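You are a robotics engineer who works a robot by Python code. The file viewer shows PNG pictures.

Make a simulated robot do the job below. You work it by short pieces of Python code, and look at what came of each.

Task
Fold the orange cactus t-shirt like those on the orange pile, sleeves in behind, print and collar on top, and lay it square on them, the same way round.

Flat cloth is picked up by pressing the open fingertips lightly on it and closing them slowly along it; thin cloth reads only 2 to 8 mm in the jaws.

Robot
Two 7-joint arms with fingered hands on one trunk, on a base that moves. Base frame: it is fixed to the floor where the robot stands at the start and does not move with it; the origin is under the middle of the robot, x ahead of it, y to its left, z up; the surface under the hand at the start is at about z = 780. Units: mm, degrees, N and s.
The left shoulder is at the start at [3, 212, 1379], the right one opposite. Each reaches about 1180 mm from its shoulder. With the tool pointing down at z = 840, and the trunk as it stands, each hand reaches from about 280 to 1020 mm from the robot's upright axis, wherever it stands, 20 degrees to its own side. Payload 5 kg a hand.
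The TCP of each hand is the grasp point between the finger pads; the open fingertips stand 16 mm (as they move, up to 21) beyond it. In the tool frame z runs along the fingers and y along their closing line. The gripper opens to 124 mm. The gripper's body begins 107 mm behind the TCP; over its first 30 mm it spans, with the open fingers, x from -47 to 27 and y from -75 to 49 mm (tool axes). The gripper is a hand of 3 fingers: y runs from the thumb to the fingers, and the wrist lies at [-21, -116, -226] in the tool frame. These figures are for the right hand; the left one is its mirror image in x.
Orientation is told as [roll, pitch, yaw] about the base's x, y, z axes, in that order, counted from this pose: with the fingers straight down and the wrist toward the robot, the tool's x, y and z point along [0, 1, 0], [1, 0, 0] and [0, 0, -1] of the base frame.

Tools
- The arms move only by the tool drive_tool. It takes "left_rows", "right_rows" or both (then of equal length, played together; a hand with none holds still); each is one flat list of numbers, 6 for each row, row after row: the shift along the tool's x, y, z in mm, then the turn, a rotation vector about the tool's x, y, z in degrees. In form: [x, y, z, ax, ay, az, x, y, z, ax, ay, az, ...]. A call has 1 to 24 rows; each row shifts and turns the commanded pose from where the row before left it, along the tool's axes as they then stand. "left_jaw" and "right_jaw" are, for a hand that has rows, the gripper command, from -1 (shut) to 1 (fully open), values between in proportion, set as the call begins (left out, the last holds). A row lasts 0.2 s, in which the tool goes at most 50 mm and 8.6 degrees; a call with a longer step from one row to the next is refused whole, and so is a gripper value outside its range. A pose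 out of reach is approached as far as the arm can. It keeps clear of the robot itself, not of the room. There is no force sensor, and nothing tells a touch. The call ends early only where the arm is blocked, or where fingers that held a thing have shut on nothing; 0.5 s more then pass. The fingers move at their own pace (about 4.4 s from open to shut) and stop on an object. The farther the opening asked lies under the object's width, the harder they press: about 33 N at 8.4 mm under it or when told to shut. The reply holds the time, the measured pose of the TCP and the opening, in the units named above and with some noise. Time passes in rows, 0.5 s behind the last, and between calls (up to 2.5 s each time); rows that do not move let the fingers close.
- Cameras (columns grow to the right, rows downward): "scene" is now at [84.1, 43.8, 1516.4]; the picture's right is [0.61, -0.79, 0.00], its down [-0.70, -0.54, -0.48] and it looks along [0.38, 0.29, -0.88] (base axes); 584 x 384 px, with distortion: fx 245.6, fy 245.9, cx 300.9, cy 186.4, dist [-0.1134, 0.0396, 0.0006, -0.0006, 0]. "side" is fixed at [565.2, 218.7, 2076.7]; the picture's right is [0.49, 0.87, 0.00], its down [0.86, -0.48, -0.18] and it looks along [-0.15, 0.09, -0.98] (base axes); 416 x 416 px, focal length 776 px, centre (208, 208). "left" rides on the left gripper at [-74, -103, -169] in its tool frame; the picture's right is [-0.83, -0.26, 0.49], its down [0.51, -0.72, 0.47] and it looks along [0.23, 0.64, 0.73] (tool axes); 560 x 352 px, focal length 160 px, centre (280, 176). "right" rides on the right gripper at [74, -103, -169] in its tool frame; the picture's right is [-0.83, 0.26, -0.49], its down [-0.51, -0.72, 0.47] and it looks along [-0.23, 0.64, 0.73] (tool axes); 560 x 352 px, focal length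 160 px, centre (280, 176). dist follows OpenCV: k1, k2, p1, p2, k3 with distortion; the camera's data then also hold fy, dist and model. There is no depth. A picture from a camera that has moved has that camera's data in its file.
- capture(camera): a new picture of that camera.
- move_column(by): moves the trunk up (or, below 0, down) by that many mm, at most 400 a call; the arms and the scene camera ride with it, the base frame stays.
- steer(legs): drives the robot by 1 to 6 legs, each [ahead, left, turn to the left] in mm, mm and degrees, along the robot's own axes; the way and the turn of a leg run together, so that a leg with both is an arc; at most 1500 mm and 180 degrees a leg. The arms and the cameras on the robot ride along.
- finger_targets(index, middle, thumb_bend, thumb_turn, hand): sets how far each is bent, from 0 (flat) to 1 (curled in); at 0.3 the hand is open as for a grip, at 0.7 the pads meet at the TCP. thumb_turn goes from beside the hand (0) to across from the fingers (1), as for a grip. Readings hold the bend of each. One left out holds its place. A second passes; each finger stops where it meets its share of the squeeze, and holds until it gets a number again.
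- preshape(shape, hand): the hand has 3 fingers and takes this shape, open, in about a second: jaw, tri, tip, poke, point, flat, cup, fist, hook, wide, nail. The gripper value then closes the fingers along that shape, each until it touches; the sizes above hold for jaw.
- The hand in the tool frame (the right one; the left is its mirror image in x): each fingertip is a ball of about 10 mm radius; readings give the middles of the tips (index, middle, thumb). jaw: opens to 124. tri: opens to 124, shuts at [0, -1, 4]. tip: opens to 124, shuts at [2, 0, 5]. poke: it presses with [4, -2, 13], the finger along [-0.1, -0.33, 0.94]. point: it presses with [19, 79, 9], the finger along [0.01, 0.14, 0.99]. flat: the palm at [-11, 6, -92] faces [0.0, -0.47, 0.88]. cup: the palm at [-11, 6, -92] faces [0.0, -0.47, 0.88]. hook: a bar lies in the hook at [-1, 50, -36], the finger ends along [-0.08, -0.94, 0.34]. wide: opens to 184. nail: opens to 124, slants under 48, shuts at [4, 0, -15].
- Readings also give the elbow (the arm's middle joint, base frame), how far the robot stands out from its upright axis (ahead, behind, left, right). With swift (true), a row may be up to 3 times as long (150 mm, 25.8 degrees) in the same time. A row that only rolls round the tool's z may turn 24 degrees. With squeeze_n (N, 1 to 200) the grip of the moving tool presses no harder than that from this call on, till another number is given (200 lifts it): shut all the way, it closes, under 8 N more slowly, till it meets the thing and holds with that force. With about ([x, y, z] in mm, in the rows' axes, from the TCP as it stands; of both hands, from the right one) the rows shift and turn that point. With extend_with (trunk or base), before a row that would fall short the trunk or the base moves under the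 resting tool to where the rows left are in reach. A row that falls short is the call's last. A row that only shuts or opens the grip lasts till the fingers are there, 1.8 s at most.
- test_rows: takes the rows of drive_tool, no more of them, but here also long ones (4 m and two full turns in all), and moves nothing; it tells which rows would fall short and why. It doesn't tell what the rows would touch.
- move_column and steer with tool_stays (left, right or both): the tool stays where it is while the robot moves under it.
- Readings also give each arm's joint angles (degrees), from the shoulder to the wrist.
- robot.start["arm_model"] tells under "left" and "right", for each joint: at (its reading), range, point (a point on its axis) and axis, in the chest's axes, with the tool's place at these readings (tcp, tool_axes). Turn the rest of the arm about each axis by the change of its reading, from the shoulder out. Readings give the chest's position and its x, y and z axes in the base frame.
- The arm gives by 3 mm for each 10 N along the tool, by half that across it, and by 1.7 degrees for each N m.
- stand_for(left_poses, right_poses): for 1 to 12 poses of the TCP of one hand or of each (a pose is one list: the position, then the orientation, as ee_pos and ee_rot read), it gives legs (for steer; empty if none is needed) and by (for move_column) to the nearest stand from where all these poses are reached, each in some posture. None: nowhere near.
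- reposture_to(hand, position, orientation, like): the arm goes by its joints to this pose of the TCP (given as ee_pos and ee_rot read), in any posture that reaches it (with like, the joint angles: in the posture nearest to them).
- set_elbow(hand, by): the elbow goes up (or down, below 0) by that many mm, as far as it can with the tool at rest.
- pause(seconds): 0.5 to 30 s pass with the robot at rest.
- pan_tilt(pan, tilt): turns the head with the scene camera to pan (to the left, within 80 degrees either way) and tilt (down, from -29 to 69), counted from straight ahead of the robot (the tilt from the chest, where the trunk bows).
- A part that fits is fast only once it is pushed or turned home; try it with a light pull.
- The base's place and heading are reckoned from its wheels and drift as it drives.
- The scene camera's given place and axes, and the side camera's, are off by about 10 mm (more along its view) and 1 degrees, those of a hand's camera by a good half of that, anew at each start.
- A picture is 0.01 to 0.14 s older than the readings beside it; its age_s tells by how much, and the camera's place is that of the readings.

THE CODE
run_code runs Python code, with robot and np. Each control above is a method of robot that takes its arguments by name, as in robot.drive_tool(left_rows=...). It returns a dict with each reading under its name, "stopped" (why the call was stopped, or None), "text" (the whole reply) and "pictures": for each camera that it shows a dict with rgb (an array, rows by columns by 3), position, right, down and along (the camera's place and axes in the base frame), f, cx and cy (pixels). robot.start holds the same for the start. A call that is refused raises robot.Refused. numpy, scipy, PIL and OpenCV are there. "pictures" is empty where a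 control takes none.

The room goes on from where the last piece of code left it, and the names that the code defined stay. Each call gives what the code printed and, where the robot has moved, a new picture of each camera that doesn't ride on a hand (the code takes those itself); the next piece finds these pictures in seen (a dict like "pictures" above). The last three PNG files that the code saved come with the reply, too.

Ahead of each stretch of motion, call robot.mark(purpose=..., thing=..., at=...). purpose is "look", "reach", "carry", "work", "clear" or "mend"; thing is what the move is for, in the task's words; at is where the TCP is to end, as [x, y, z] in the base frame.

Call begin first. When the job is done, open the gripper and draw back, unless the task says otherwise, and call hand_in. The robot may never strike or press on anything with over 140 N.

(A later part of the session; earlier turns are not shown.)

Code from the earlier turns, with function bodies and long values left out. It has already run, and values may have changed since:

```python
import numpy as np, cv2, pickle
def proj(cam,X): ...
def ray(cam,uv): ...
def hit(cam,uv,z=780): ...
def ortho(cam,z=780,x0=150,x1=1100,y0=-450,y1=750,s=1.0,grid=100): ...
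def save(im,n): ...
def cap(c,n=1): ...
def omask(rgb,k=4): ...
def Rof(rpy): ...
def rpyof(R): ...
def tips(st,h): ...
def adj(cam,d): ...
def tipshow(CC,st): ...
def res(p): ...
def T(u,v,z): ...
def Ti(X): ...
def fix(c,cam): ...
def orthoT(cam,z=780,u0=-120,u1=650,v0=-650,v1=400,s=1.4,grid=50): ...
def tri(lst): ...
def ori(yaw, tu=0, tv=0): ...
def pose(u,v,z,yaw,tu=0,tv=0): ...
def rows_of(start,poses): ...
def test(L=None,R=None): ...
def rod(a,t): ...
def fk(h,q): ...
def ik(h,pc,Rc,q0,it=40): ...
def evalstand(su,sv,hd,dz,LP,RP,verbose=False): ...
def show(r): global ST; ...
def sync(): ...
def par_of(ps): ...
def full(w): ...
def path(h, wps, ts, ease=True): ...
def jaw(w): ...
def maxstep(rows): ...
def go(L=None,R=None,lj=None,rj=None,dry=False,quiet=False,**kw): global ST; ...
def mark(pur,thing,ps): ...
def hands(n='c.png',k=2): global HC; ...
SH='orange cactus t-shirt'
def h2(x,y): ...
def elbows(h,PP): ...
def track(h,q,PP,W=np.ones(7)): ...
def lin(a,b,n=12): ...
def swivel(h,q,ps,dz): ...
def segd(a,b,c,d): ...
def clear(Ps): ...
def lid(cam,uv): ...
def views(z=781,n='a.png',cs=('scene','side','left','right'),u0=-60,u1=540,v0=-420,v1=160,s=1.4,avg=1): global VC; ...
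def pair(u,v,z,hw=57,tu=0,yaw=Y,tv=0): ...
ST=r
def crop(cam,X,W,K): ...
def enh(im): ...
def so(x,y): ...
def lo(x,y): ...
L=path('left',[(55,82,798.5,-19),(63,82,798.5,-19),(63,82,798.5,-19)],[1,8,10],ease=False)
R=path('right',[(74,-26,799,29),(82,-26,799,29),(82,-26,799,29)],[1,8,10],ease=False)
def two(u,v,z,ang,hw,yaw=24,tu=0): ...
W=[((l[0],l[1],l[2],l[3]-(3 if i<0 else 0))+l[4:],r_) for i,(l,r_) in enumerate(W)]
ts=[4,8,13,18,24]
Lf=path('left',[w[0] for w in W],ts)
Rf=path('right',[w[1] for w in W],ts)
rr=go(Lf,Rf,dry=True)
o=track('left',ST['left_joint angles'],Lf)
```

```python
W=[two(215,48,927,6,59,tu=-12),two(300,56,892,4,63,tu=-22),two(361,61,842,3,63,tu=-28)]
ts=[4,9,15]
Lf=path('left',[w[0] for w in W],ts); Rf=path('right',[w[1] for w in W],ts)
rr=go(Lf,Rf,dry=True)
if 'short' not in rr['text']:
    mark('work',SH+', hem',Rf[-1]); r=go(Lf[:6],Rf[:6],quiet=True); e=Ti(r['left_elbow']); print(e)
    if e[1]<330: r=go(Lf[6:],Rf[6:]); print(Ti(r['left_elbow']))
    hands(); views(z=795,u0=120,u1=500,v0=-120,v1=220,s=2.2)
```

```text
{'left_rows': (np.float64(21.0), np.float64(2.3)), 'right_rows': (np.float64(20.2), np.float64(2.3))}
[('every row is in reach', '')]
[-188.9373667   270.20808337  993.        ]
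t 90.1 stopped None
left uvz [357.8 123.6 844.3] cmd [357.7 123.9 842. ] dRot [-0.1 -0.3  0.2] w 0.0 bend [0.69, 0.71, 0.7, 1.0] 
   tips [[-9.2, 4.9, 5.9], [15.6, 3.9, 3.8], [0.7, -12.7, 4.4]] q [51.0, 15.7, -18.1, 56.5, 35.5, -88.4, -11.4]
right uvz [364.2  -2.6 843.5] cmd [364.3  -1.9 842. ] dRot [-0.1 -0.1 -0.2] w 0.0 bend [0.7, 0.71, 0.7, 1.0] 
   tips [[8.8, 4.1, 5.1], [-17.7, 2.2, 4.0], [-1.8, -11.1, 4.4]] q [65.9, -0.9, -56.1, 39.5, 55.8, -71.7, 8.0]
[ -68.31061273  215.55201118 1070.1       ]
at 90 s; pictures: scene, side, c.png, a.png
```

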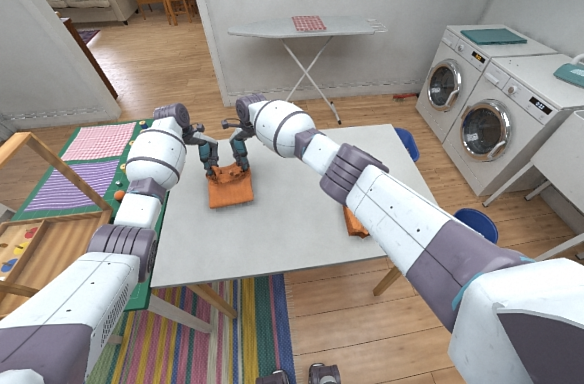

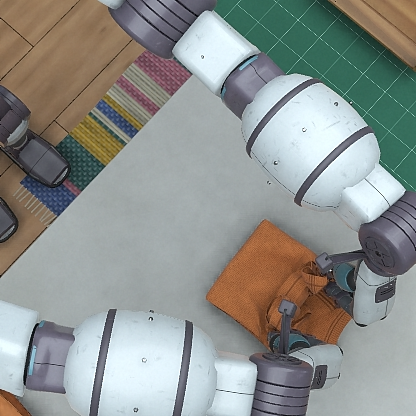

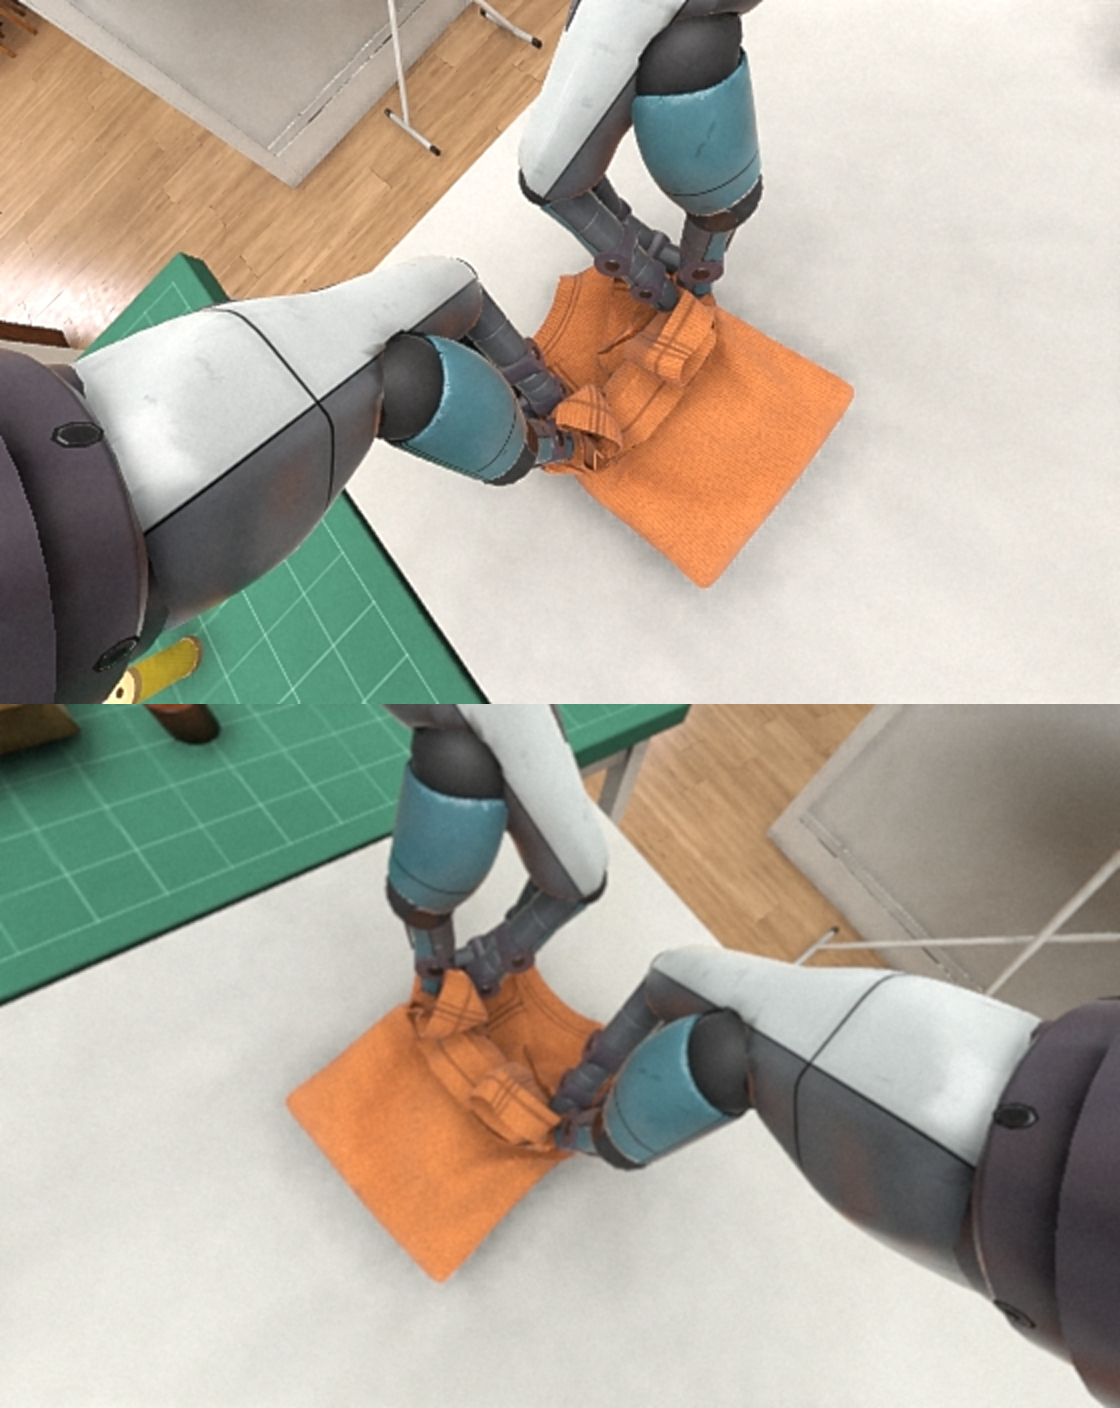

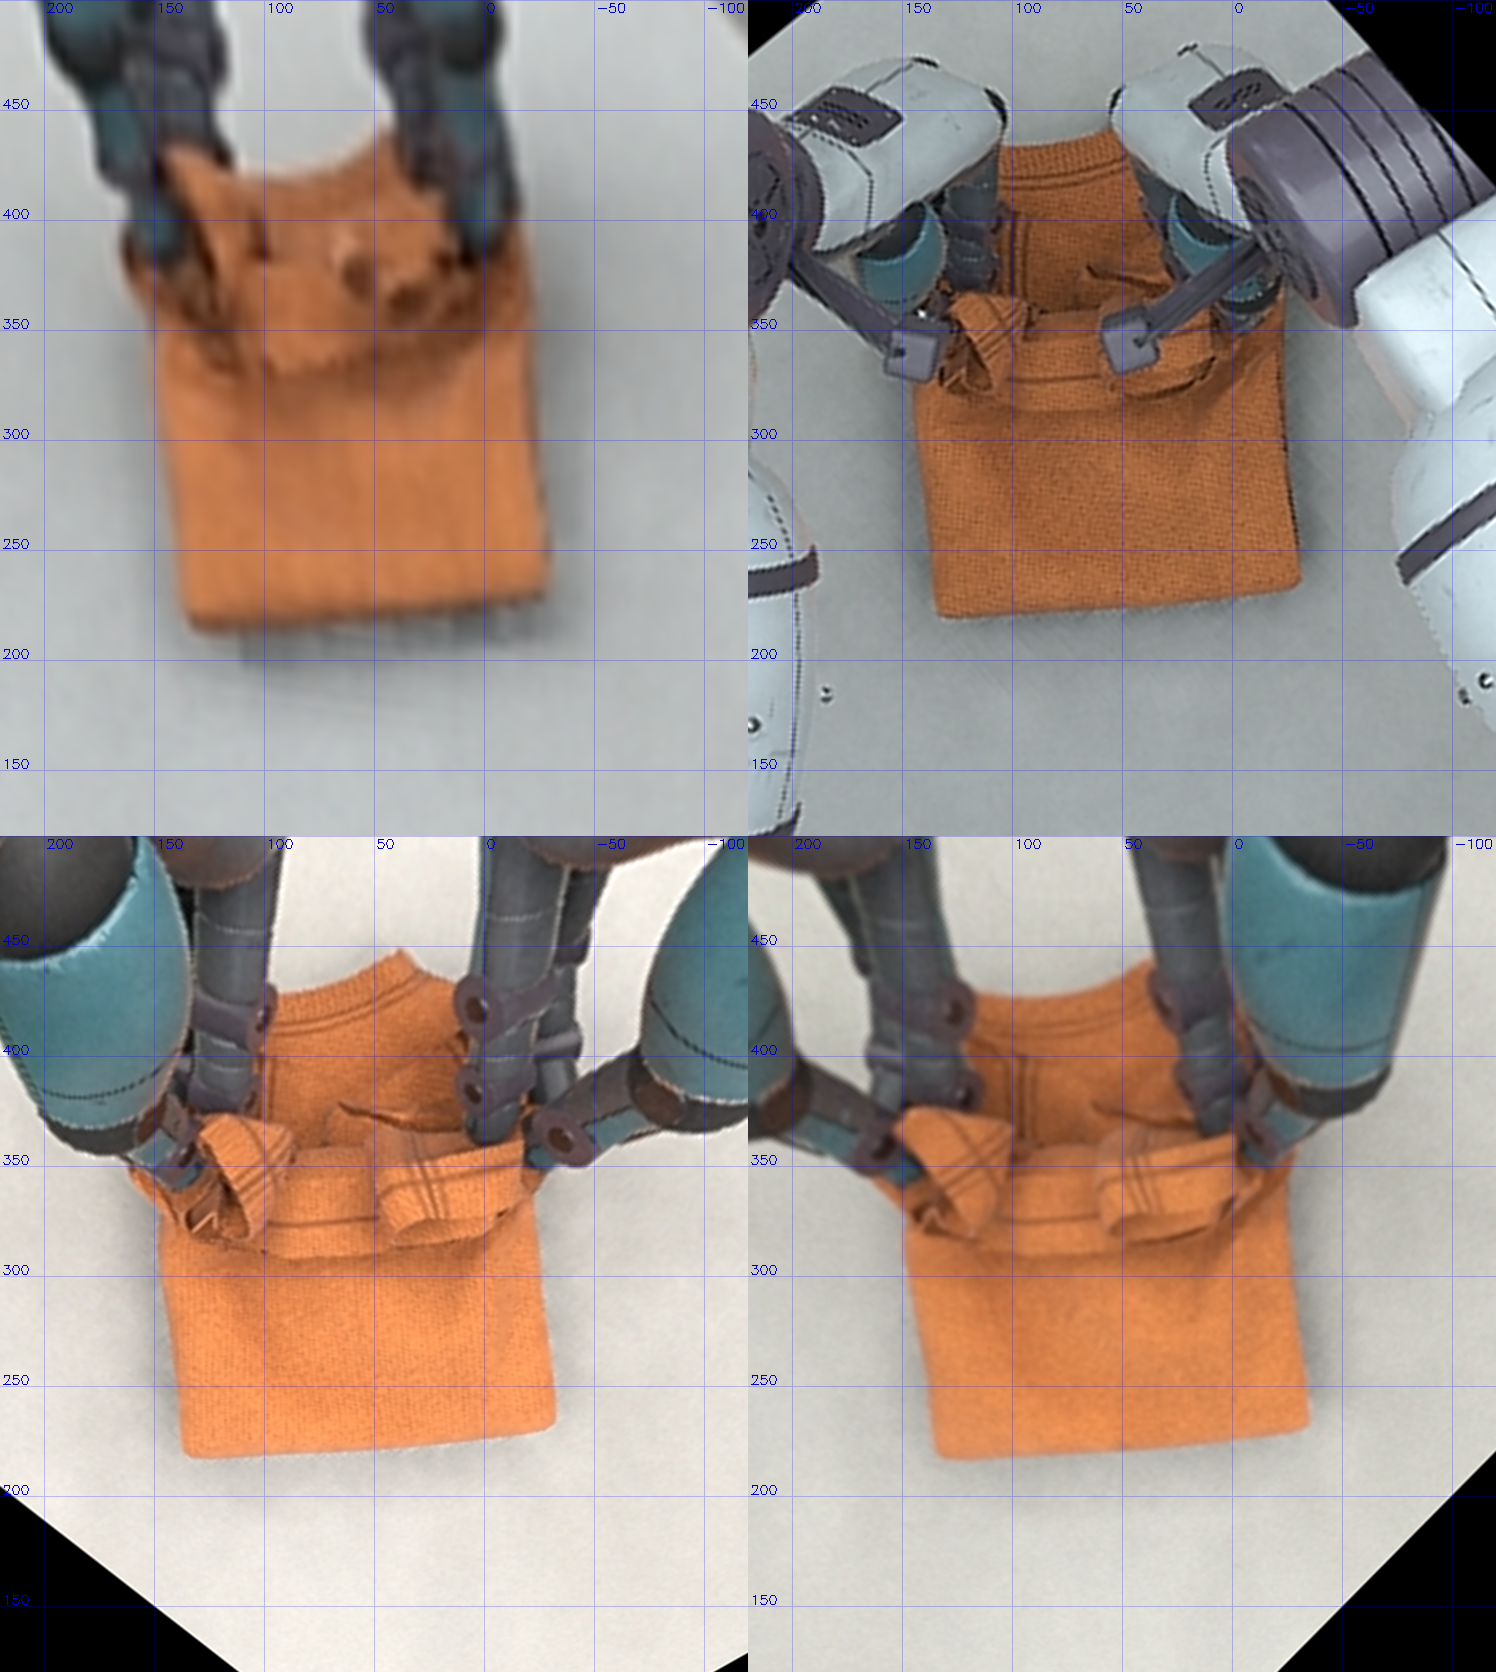

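```python
W=[two(377,62.5,842,3,62,tu=-29),two(377,62.5,843,3,62,tu=-29)]
Lf=path('left',[w[0] for w in W],[4,5]); Rf=path('right',[w[1] for w in W],[4,5])
rr=go(Lf,Rf,dry=True)
if 'short' not in rr['text']:
    mark('work',SH+', hem',Rf[-1]); r=go(Lf[:4],Rf[:4],quiet=True)
    W=[two(377,62.5,843,3,62,tu=-29),two(380,62.5,846,3,63,tu=-28),two(385,63,895,3,66,tu=-20),two(320,58,915,4,68,tu=-8)]
    ts=[2,7,12,17]
    Lf=path('left',[w[0] for w in W],ts); Rf=path('right',[w[1] for w in W],ts)
    rr=go(Lf,Rf,dry=True)
    if 'short' not in rr['text']:
        mark('clear',SH+', hem',Rf[-1]); r=go(Lf,Rf,44,44); print(Ti(r['left_elbow']))
    hands(); views(z=795,u0=120,u1=500,v0=-120,v1=220,s=2.2)
```

```text
{'left_rows': (np.float64(5.5), np.float64(0.3)), 'right_rows': (np.float64(5.5), np.float64(0.3))}
[('every row is in reach', '')]
{'left_rows': (np.float64(20.2), np.float64(3.1)), 'right_rows': (np.float64(19.5), np.float64(3.1))}
[('every row is in reach', '')]
t 96.6 stopped None
left uvz [315.7 125.2 917.3] cmd [315.3 125.8 915. ] dRot [ 0.1 -0.2  0.1] w 45.2 bend [0.56, 0.56, 0.55, 1.0] 
   tips [[-9.0, 32.0, 5.9], [15.4, 31.8, 4.7], [-0.2, -32.8, 3.0]] q [36.3, 21.8, -13.6, 89.8, 33.3, -84.3, -4.6]
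right uvz [324.7 -11.3 916.9] cmd [324.7  -9.8 915. ] dRot [ 0.2  0.1 -0.1] w 44.4 bend [0.56, 0.56, 0.56, 1.0] 
   tips [[9.1, 31.0, 4.9], [-15.8, 30.5, 5.4], [0.1, -33.5, 3.5]] q [70.8, 18.3, -78.1, 78.9, 51.8, -61.0, 35.5]
[-164.83552103  266.63862467 1006.9       ]
at 97 s; pictures: scene, side, c.png, a.png
```

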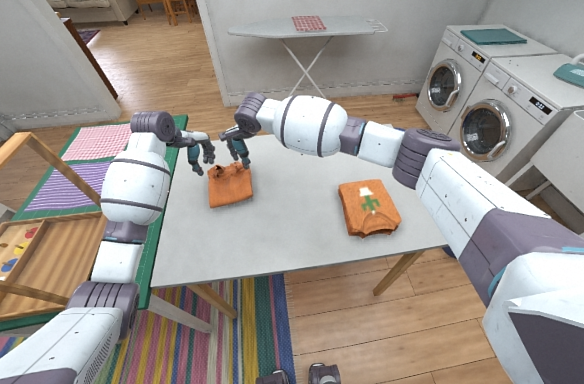

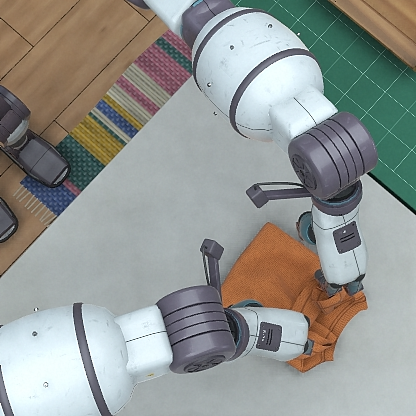

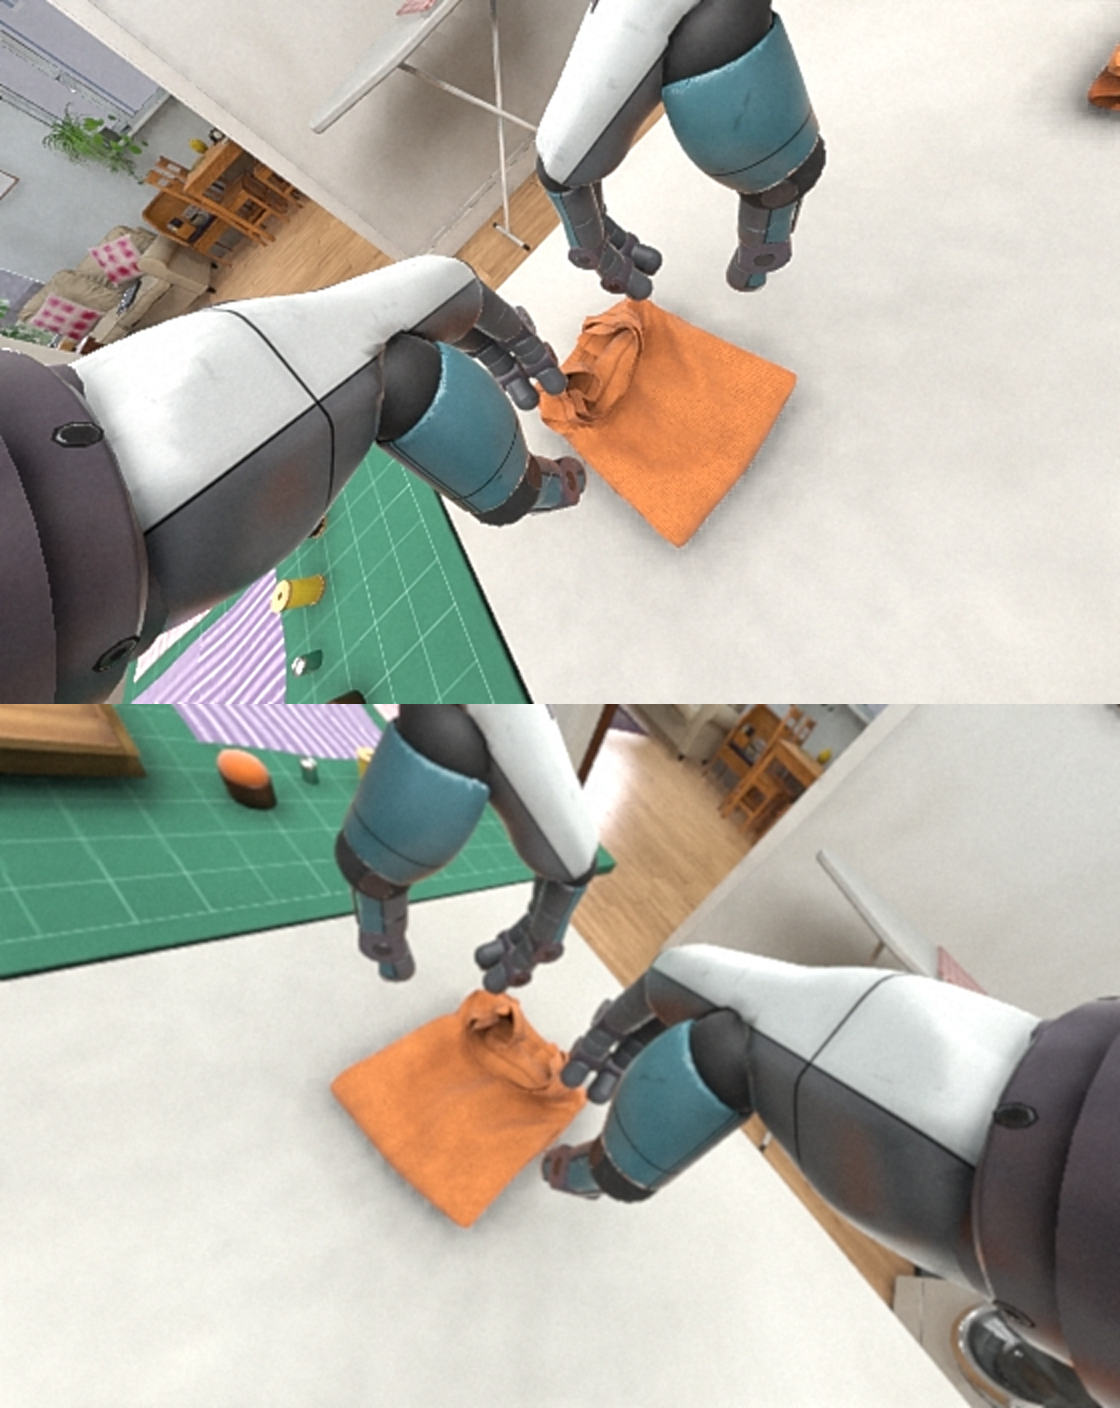

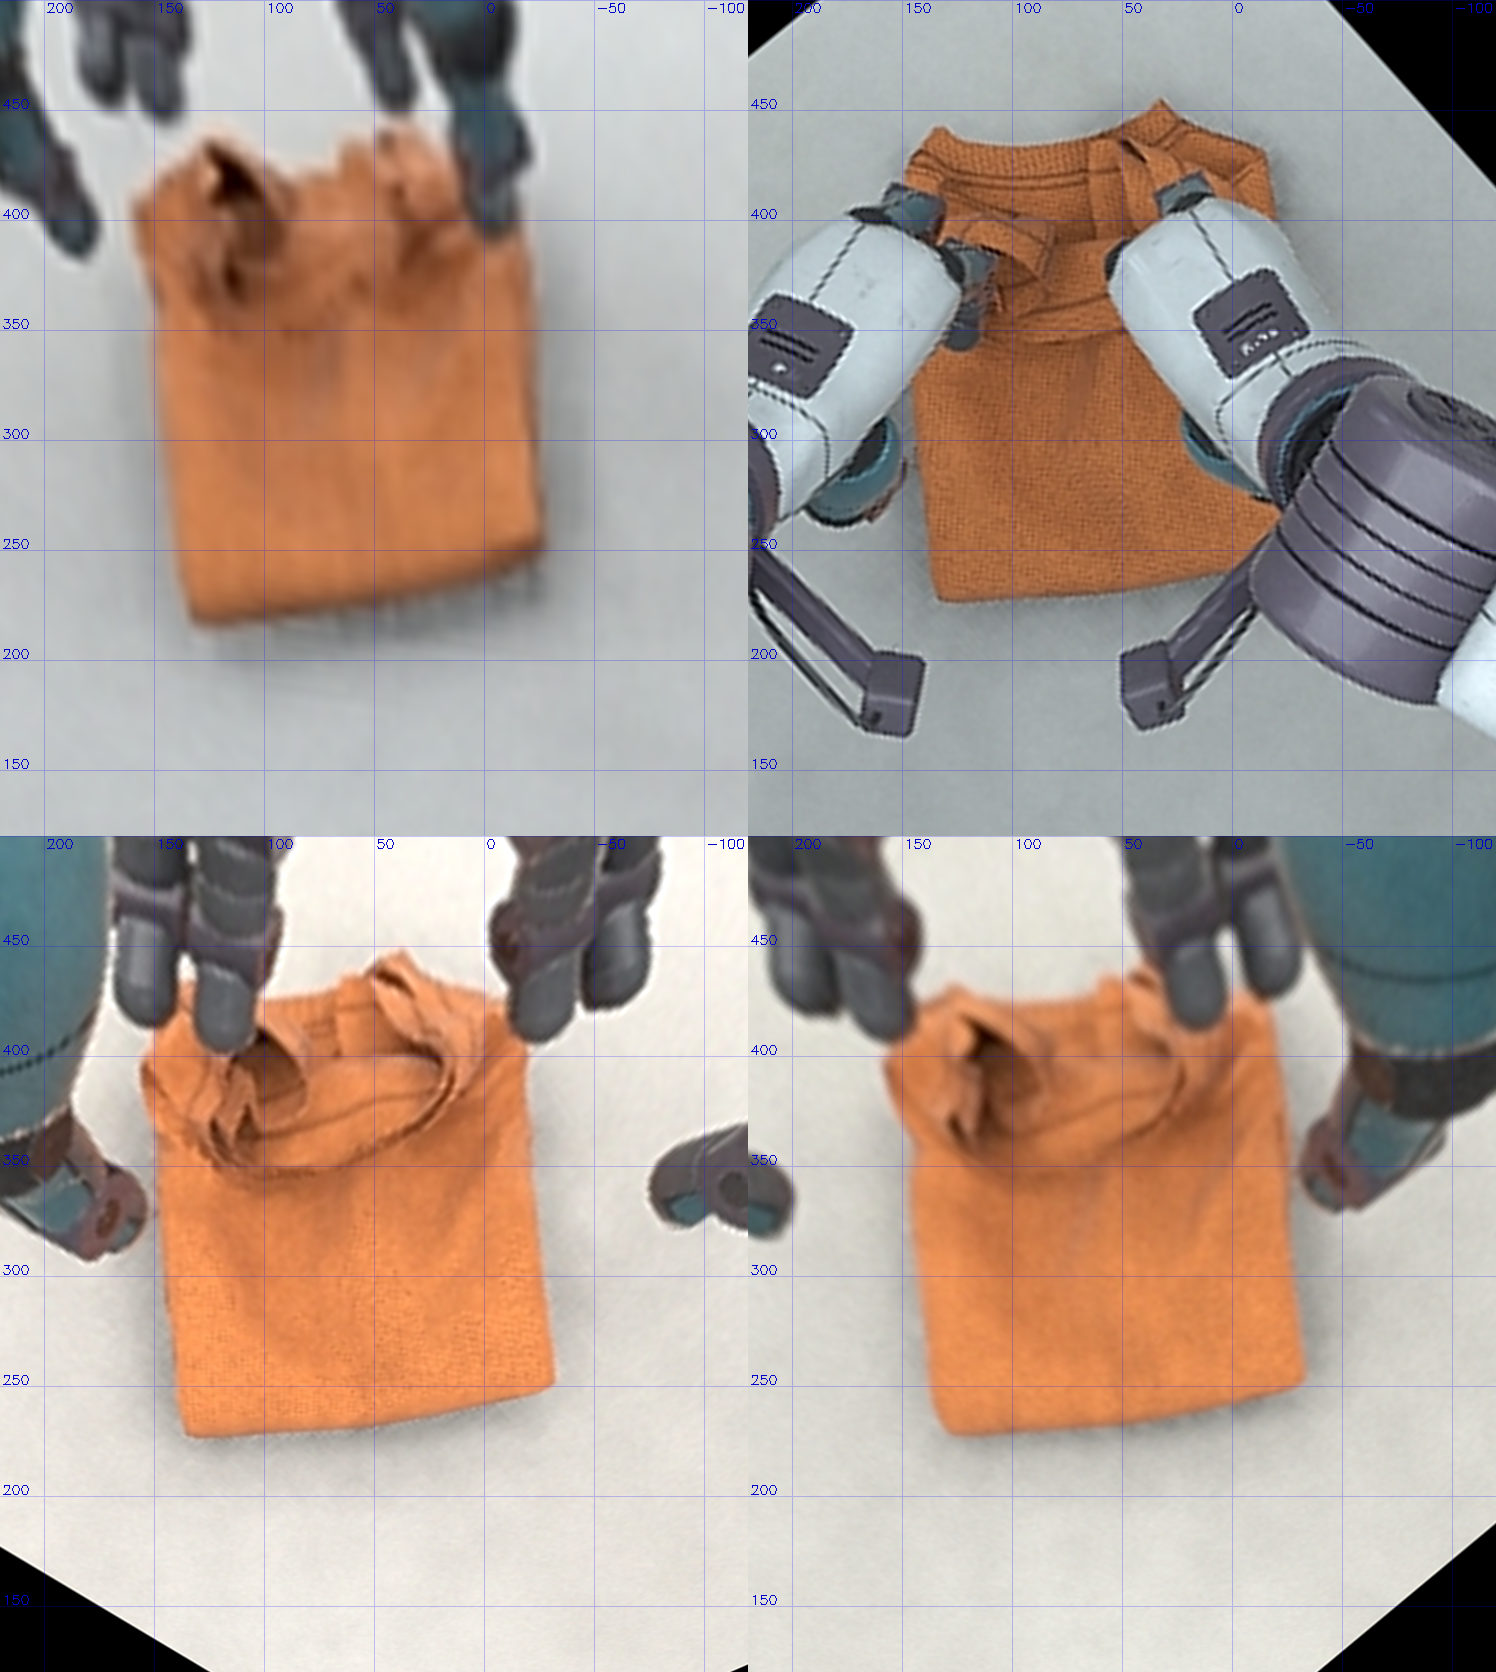

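```python
W=[two(250,54,870,7,62,yaw=20,tu=6),two(238,52.5,820,7,60,yaw=20,tu=10),two(238,52.5,800,7,60,yaw=20,tu=10)]
ts=[6,10,14]
Lf=path('left',[w[0] for w in W],ts); Rf=path('right',[w[1] for w in W],ts); print(W[-1])
rr=go(Lf,Rf,dry=True)
if 'short' not in rr['text']:
    mark('reach',SH+', fold',Rf[-1]); r=go(Lf,Rf); print(Ti(r['left_elbow']))
    hands(); views(z=795,u0=120,u1=500,v0=-120,v1=220,s=2.2)
```

```text
((np.float64(230.68783939569116), np.float64(112.05276909847932), 800, -13, 10, 0), (np.float64(245.31216060430884), np.float64(-7.052769098479317), 800, 27, 10, 0))
{'left_rows': (np.float64(19.5), np.float64(3.6)), 'right_rows': (np.float64(18.2), np.float64(3.2))}
[('every row is in reach', '')]
t 99.8 stopped None
left uvz [230.3 112.2 802.6] cmd [230.7 112.1 800. ] dRot [0.2 0.1 0.1] w 45.2 bend [0.56, 0.56, 0.55, 1.0] 
   tips [[-9.3, 30.5, 4.7], [15.4, 31.8, 4.7], [-0.2, -32.8, 3.0]] q [11.9, 20.3, -10.5, 103.3, 18.0, -57.4, 1.5]
right uvz [244.5  -7.4 803.2] cmd [245.3  -7.1 800. ] dRot [ 0.  -0.1 -0. ] w 44.8 bend [0.56, 0.56, 0.56, 1.0] 
   tips [[8.9, 32.2, 4.7], [-15.7, 32.1, 5.1], [0.1, -33.5, 3.5]] q [57.0, 22.5, -83.7, 91.9, 12.3, -54.8, 57.5]
[-340.16847109  256.10265662  933.        ]
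at 100 s; pictures: scene, side, c.png, a.png
```

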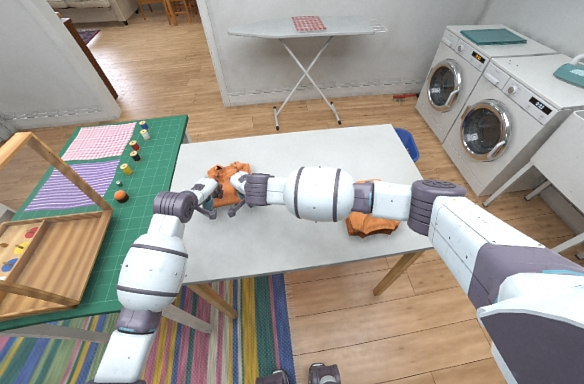

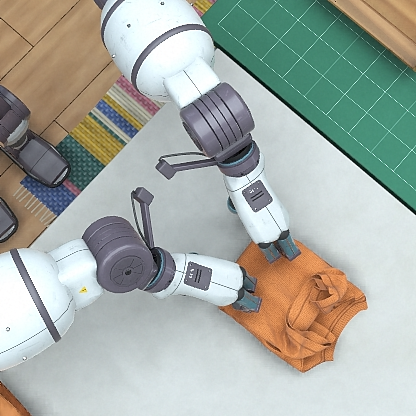

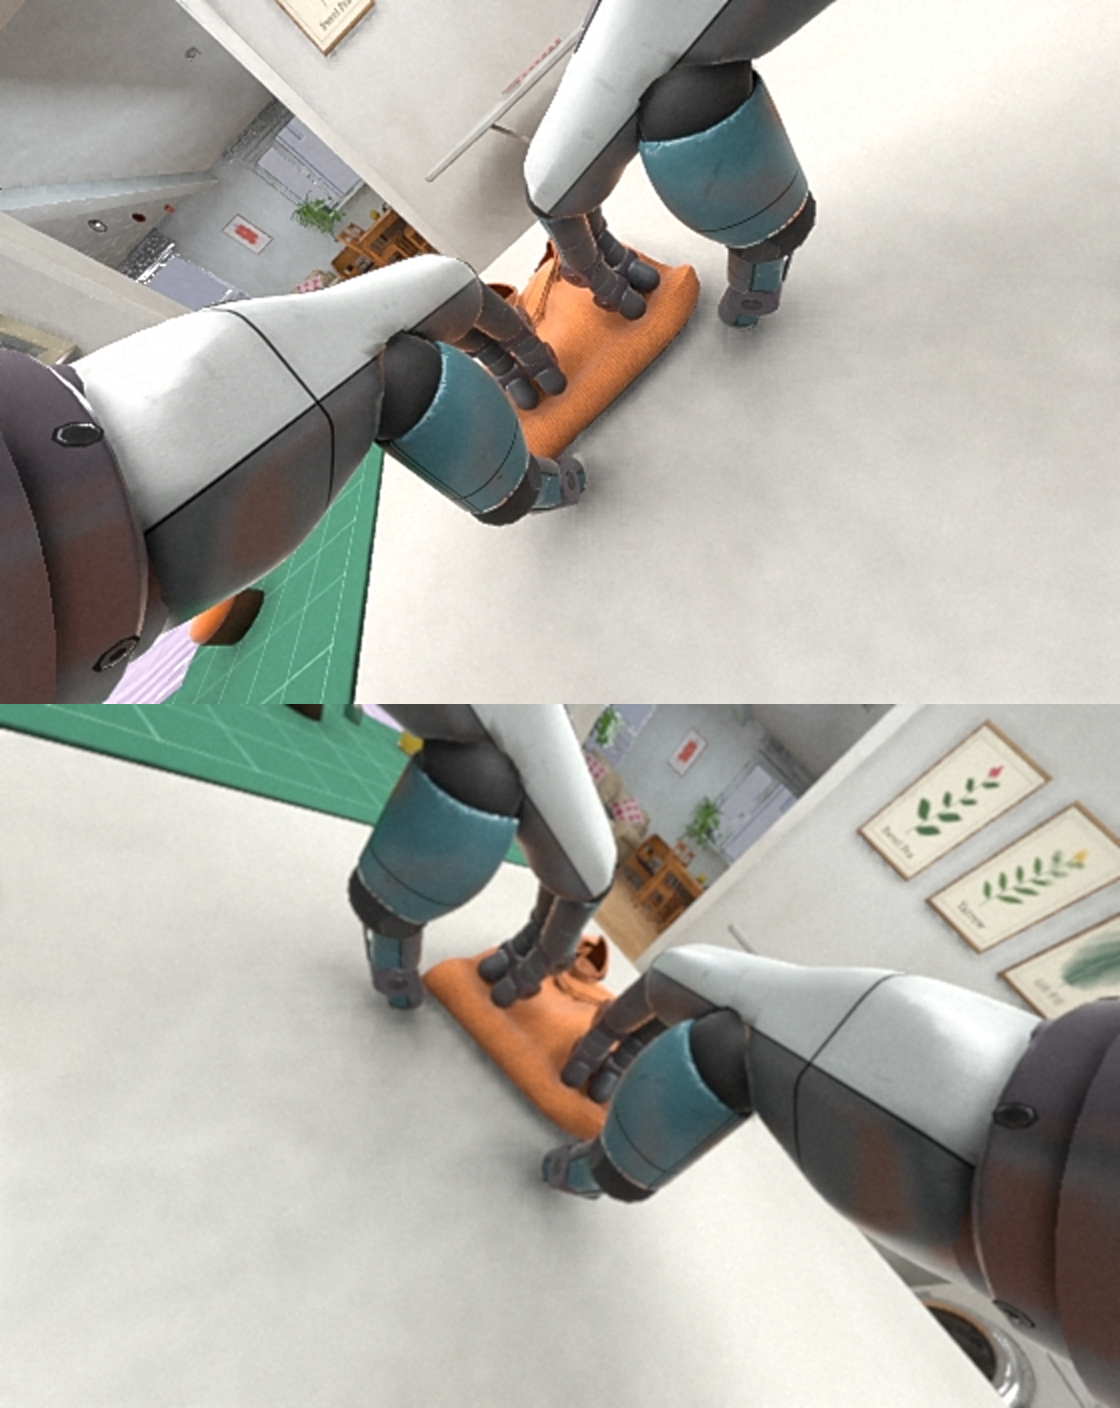

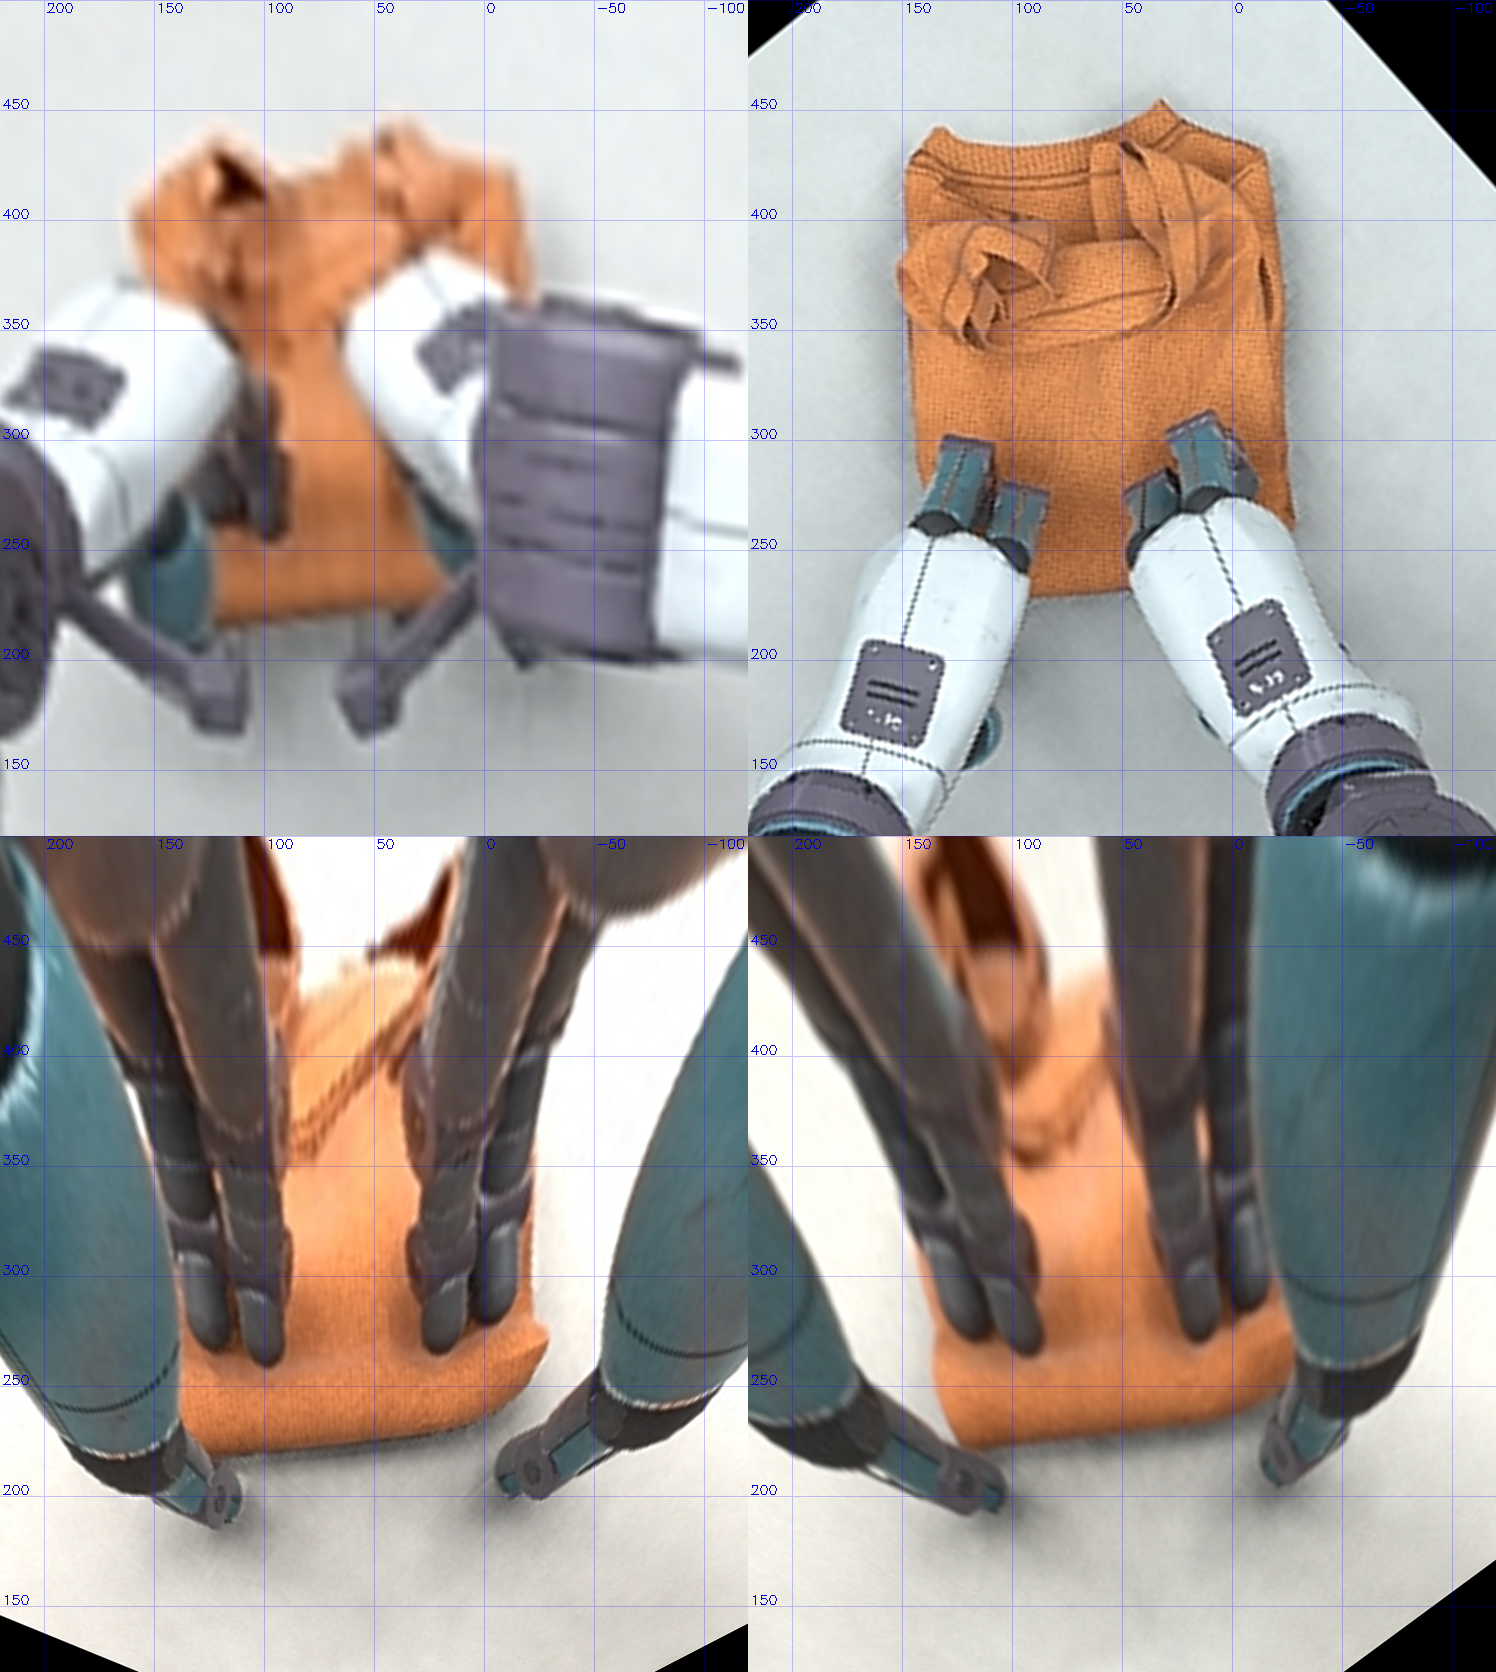

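```python
W=[two(238,52.5,798.5,7,60,yaw=20,tu=10),two(246,53.5,798,7,60,yaw=20,tu=10),two(246,53.5,798,7,60,yaw=20,tu=10)]
ts=[1,8,11]
Lf=path('left',[w[0] for w in W],ts,ease=False); Rf=path('right',[w[1] for w in W],ts,ease=False)
mark('work',SH+', fold',Rf[-1]); r=go(Lf,Rf,0,0); hands()
```

```text
t 103.0 stopped None
left uvz [239.  112.6 802.4] cmd [238.7 113.1 798. ] dRot [-0.  -0.2  0. ] w 0.0 bend [0.7, 0.71, 0.7, 1.0] 
   tips [[-9.4, 4.5, 5.9], [15.0, 2.4, 4.0], [-1.1, -13.3, 4.2]] q [12.8, 20.2, -10.7, 102.1, 18.2, -56.8, 1.3]
right uvz [252.8  -5.2 803. ] cmd [253.3  -6.1 798. ] dRot [ 0.2 -0.2  0.1] w 0.8 bend [0.68, 0.68, 0.7, 1.0] 
   tips [[8.2, 14.9, 4.5], [-15.9, 10.3, 6.3], [0.2, -8.6, 4.3]] q [57.3, 22.0, -83.4, 90.6, 12.7, -53.8, 56.9]
at 103 s; pictures: scene, side, c.png
```

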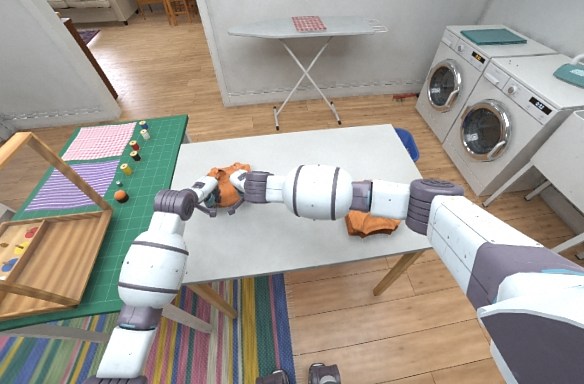

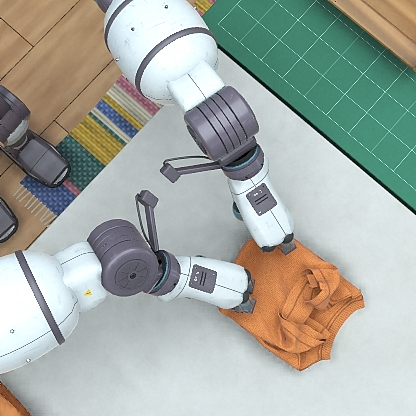

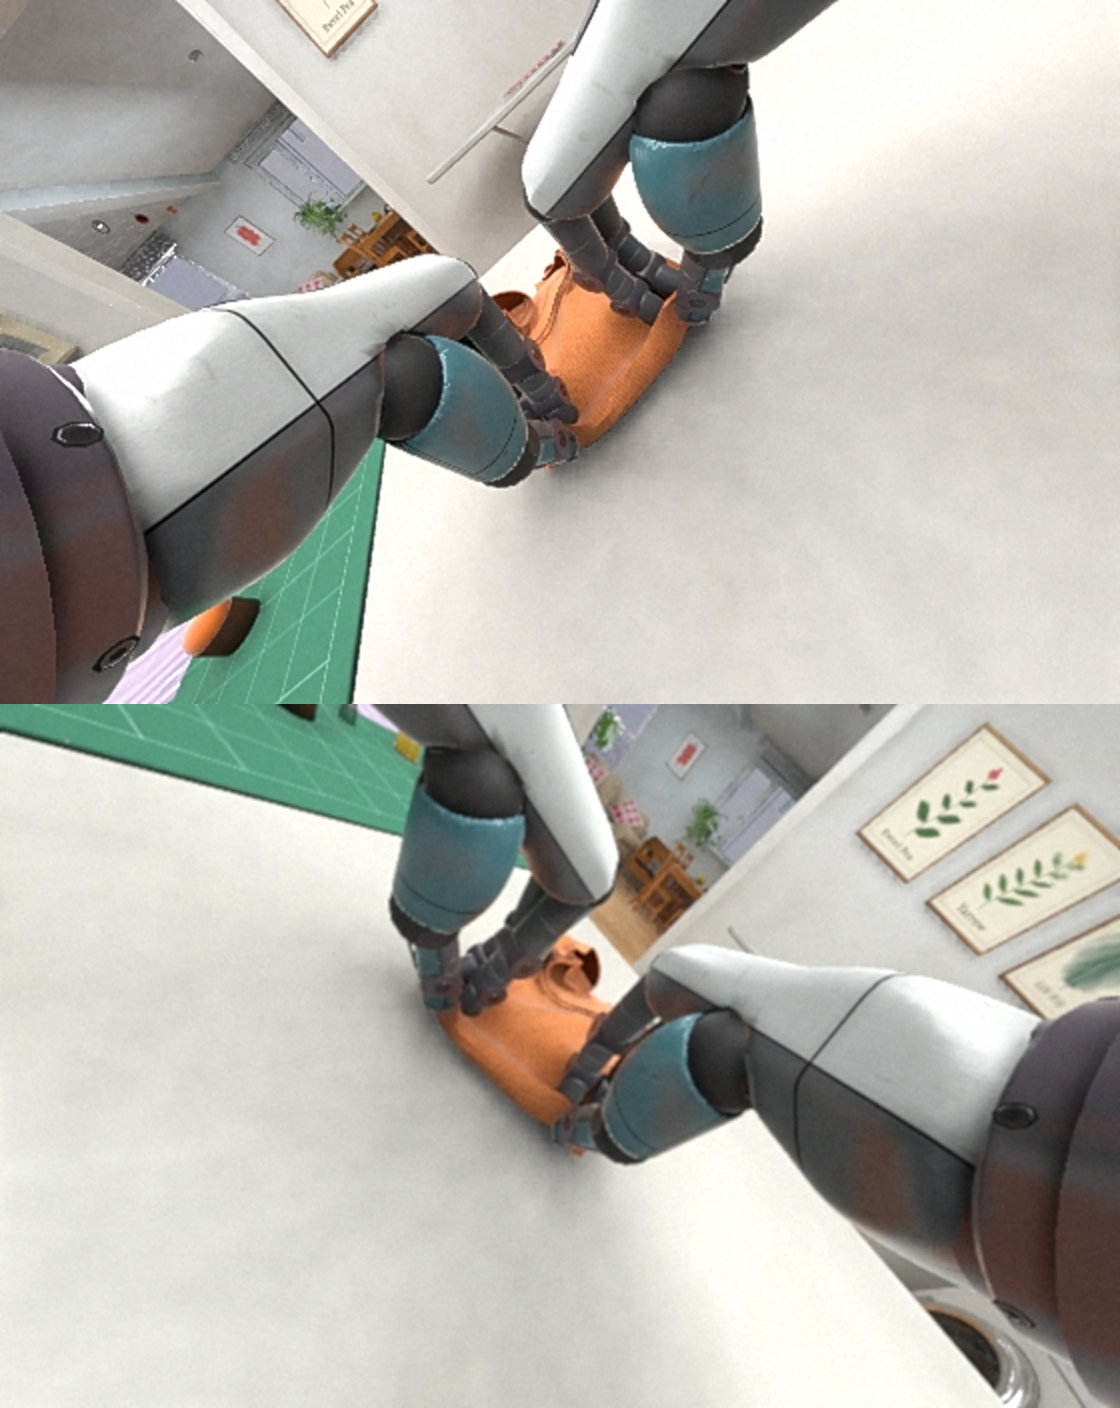

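```python
W=[two(256,54,865,6,60.5,yaw=20,tu=7)]
Lf=path('left',[w[0] for w in W],[7]); Rf=path('right',[w[1] for w in W],[7])
mark('carry',SH,Rf[-1]); r=go(Lf,Rf); hands(k=2)
```

```text
t 104.9 stopped None
left uvz [250.7 113.8 867.8] cmd [249.7 114.2 865. ] dRot [ 0.  -0.3  0.4] w 0.0 bend [0.7, 0.72, 0.7, 1.0] 
   tips [[-9.4, 4.5, 5.9], [15.1, 2.1, 3.5], [-1.1, -13.3, 4.2]] q [17.9, 21.8, -10.6, 105.7, 21.4, -67.3, 2.2]
right uvz [262.2  -5.9 867.3] cmd [262.3  -6.2 865. ] dRot [-0.1  0.1  0.2] w 0.4 bend [0.68, 0.69, 0.7, 1.0] 
   tips [[7.8, 14.0, 4.5], [-15.9, 10.3, 6.3], [0.8, -8.7, 4.6]] q [62.8, 22.8, -82.4, 94.2, 22.3, -59.3, 54.5]
at 106 s; pictures: scene, side, c.png
```

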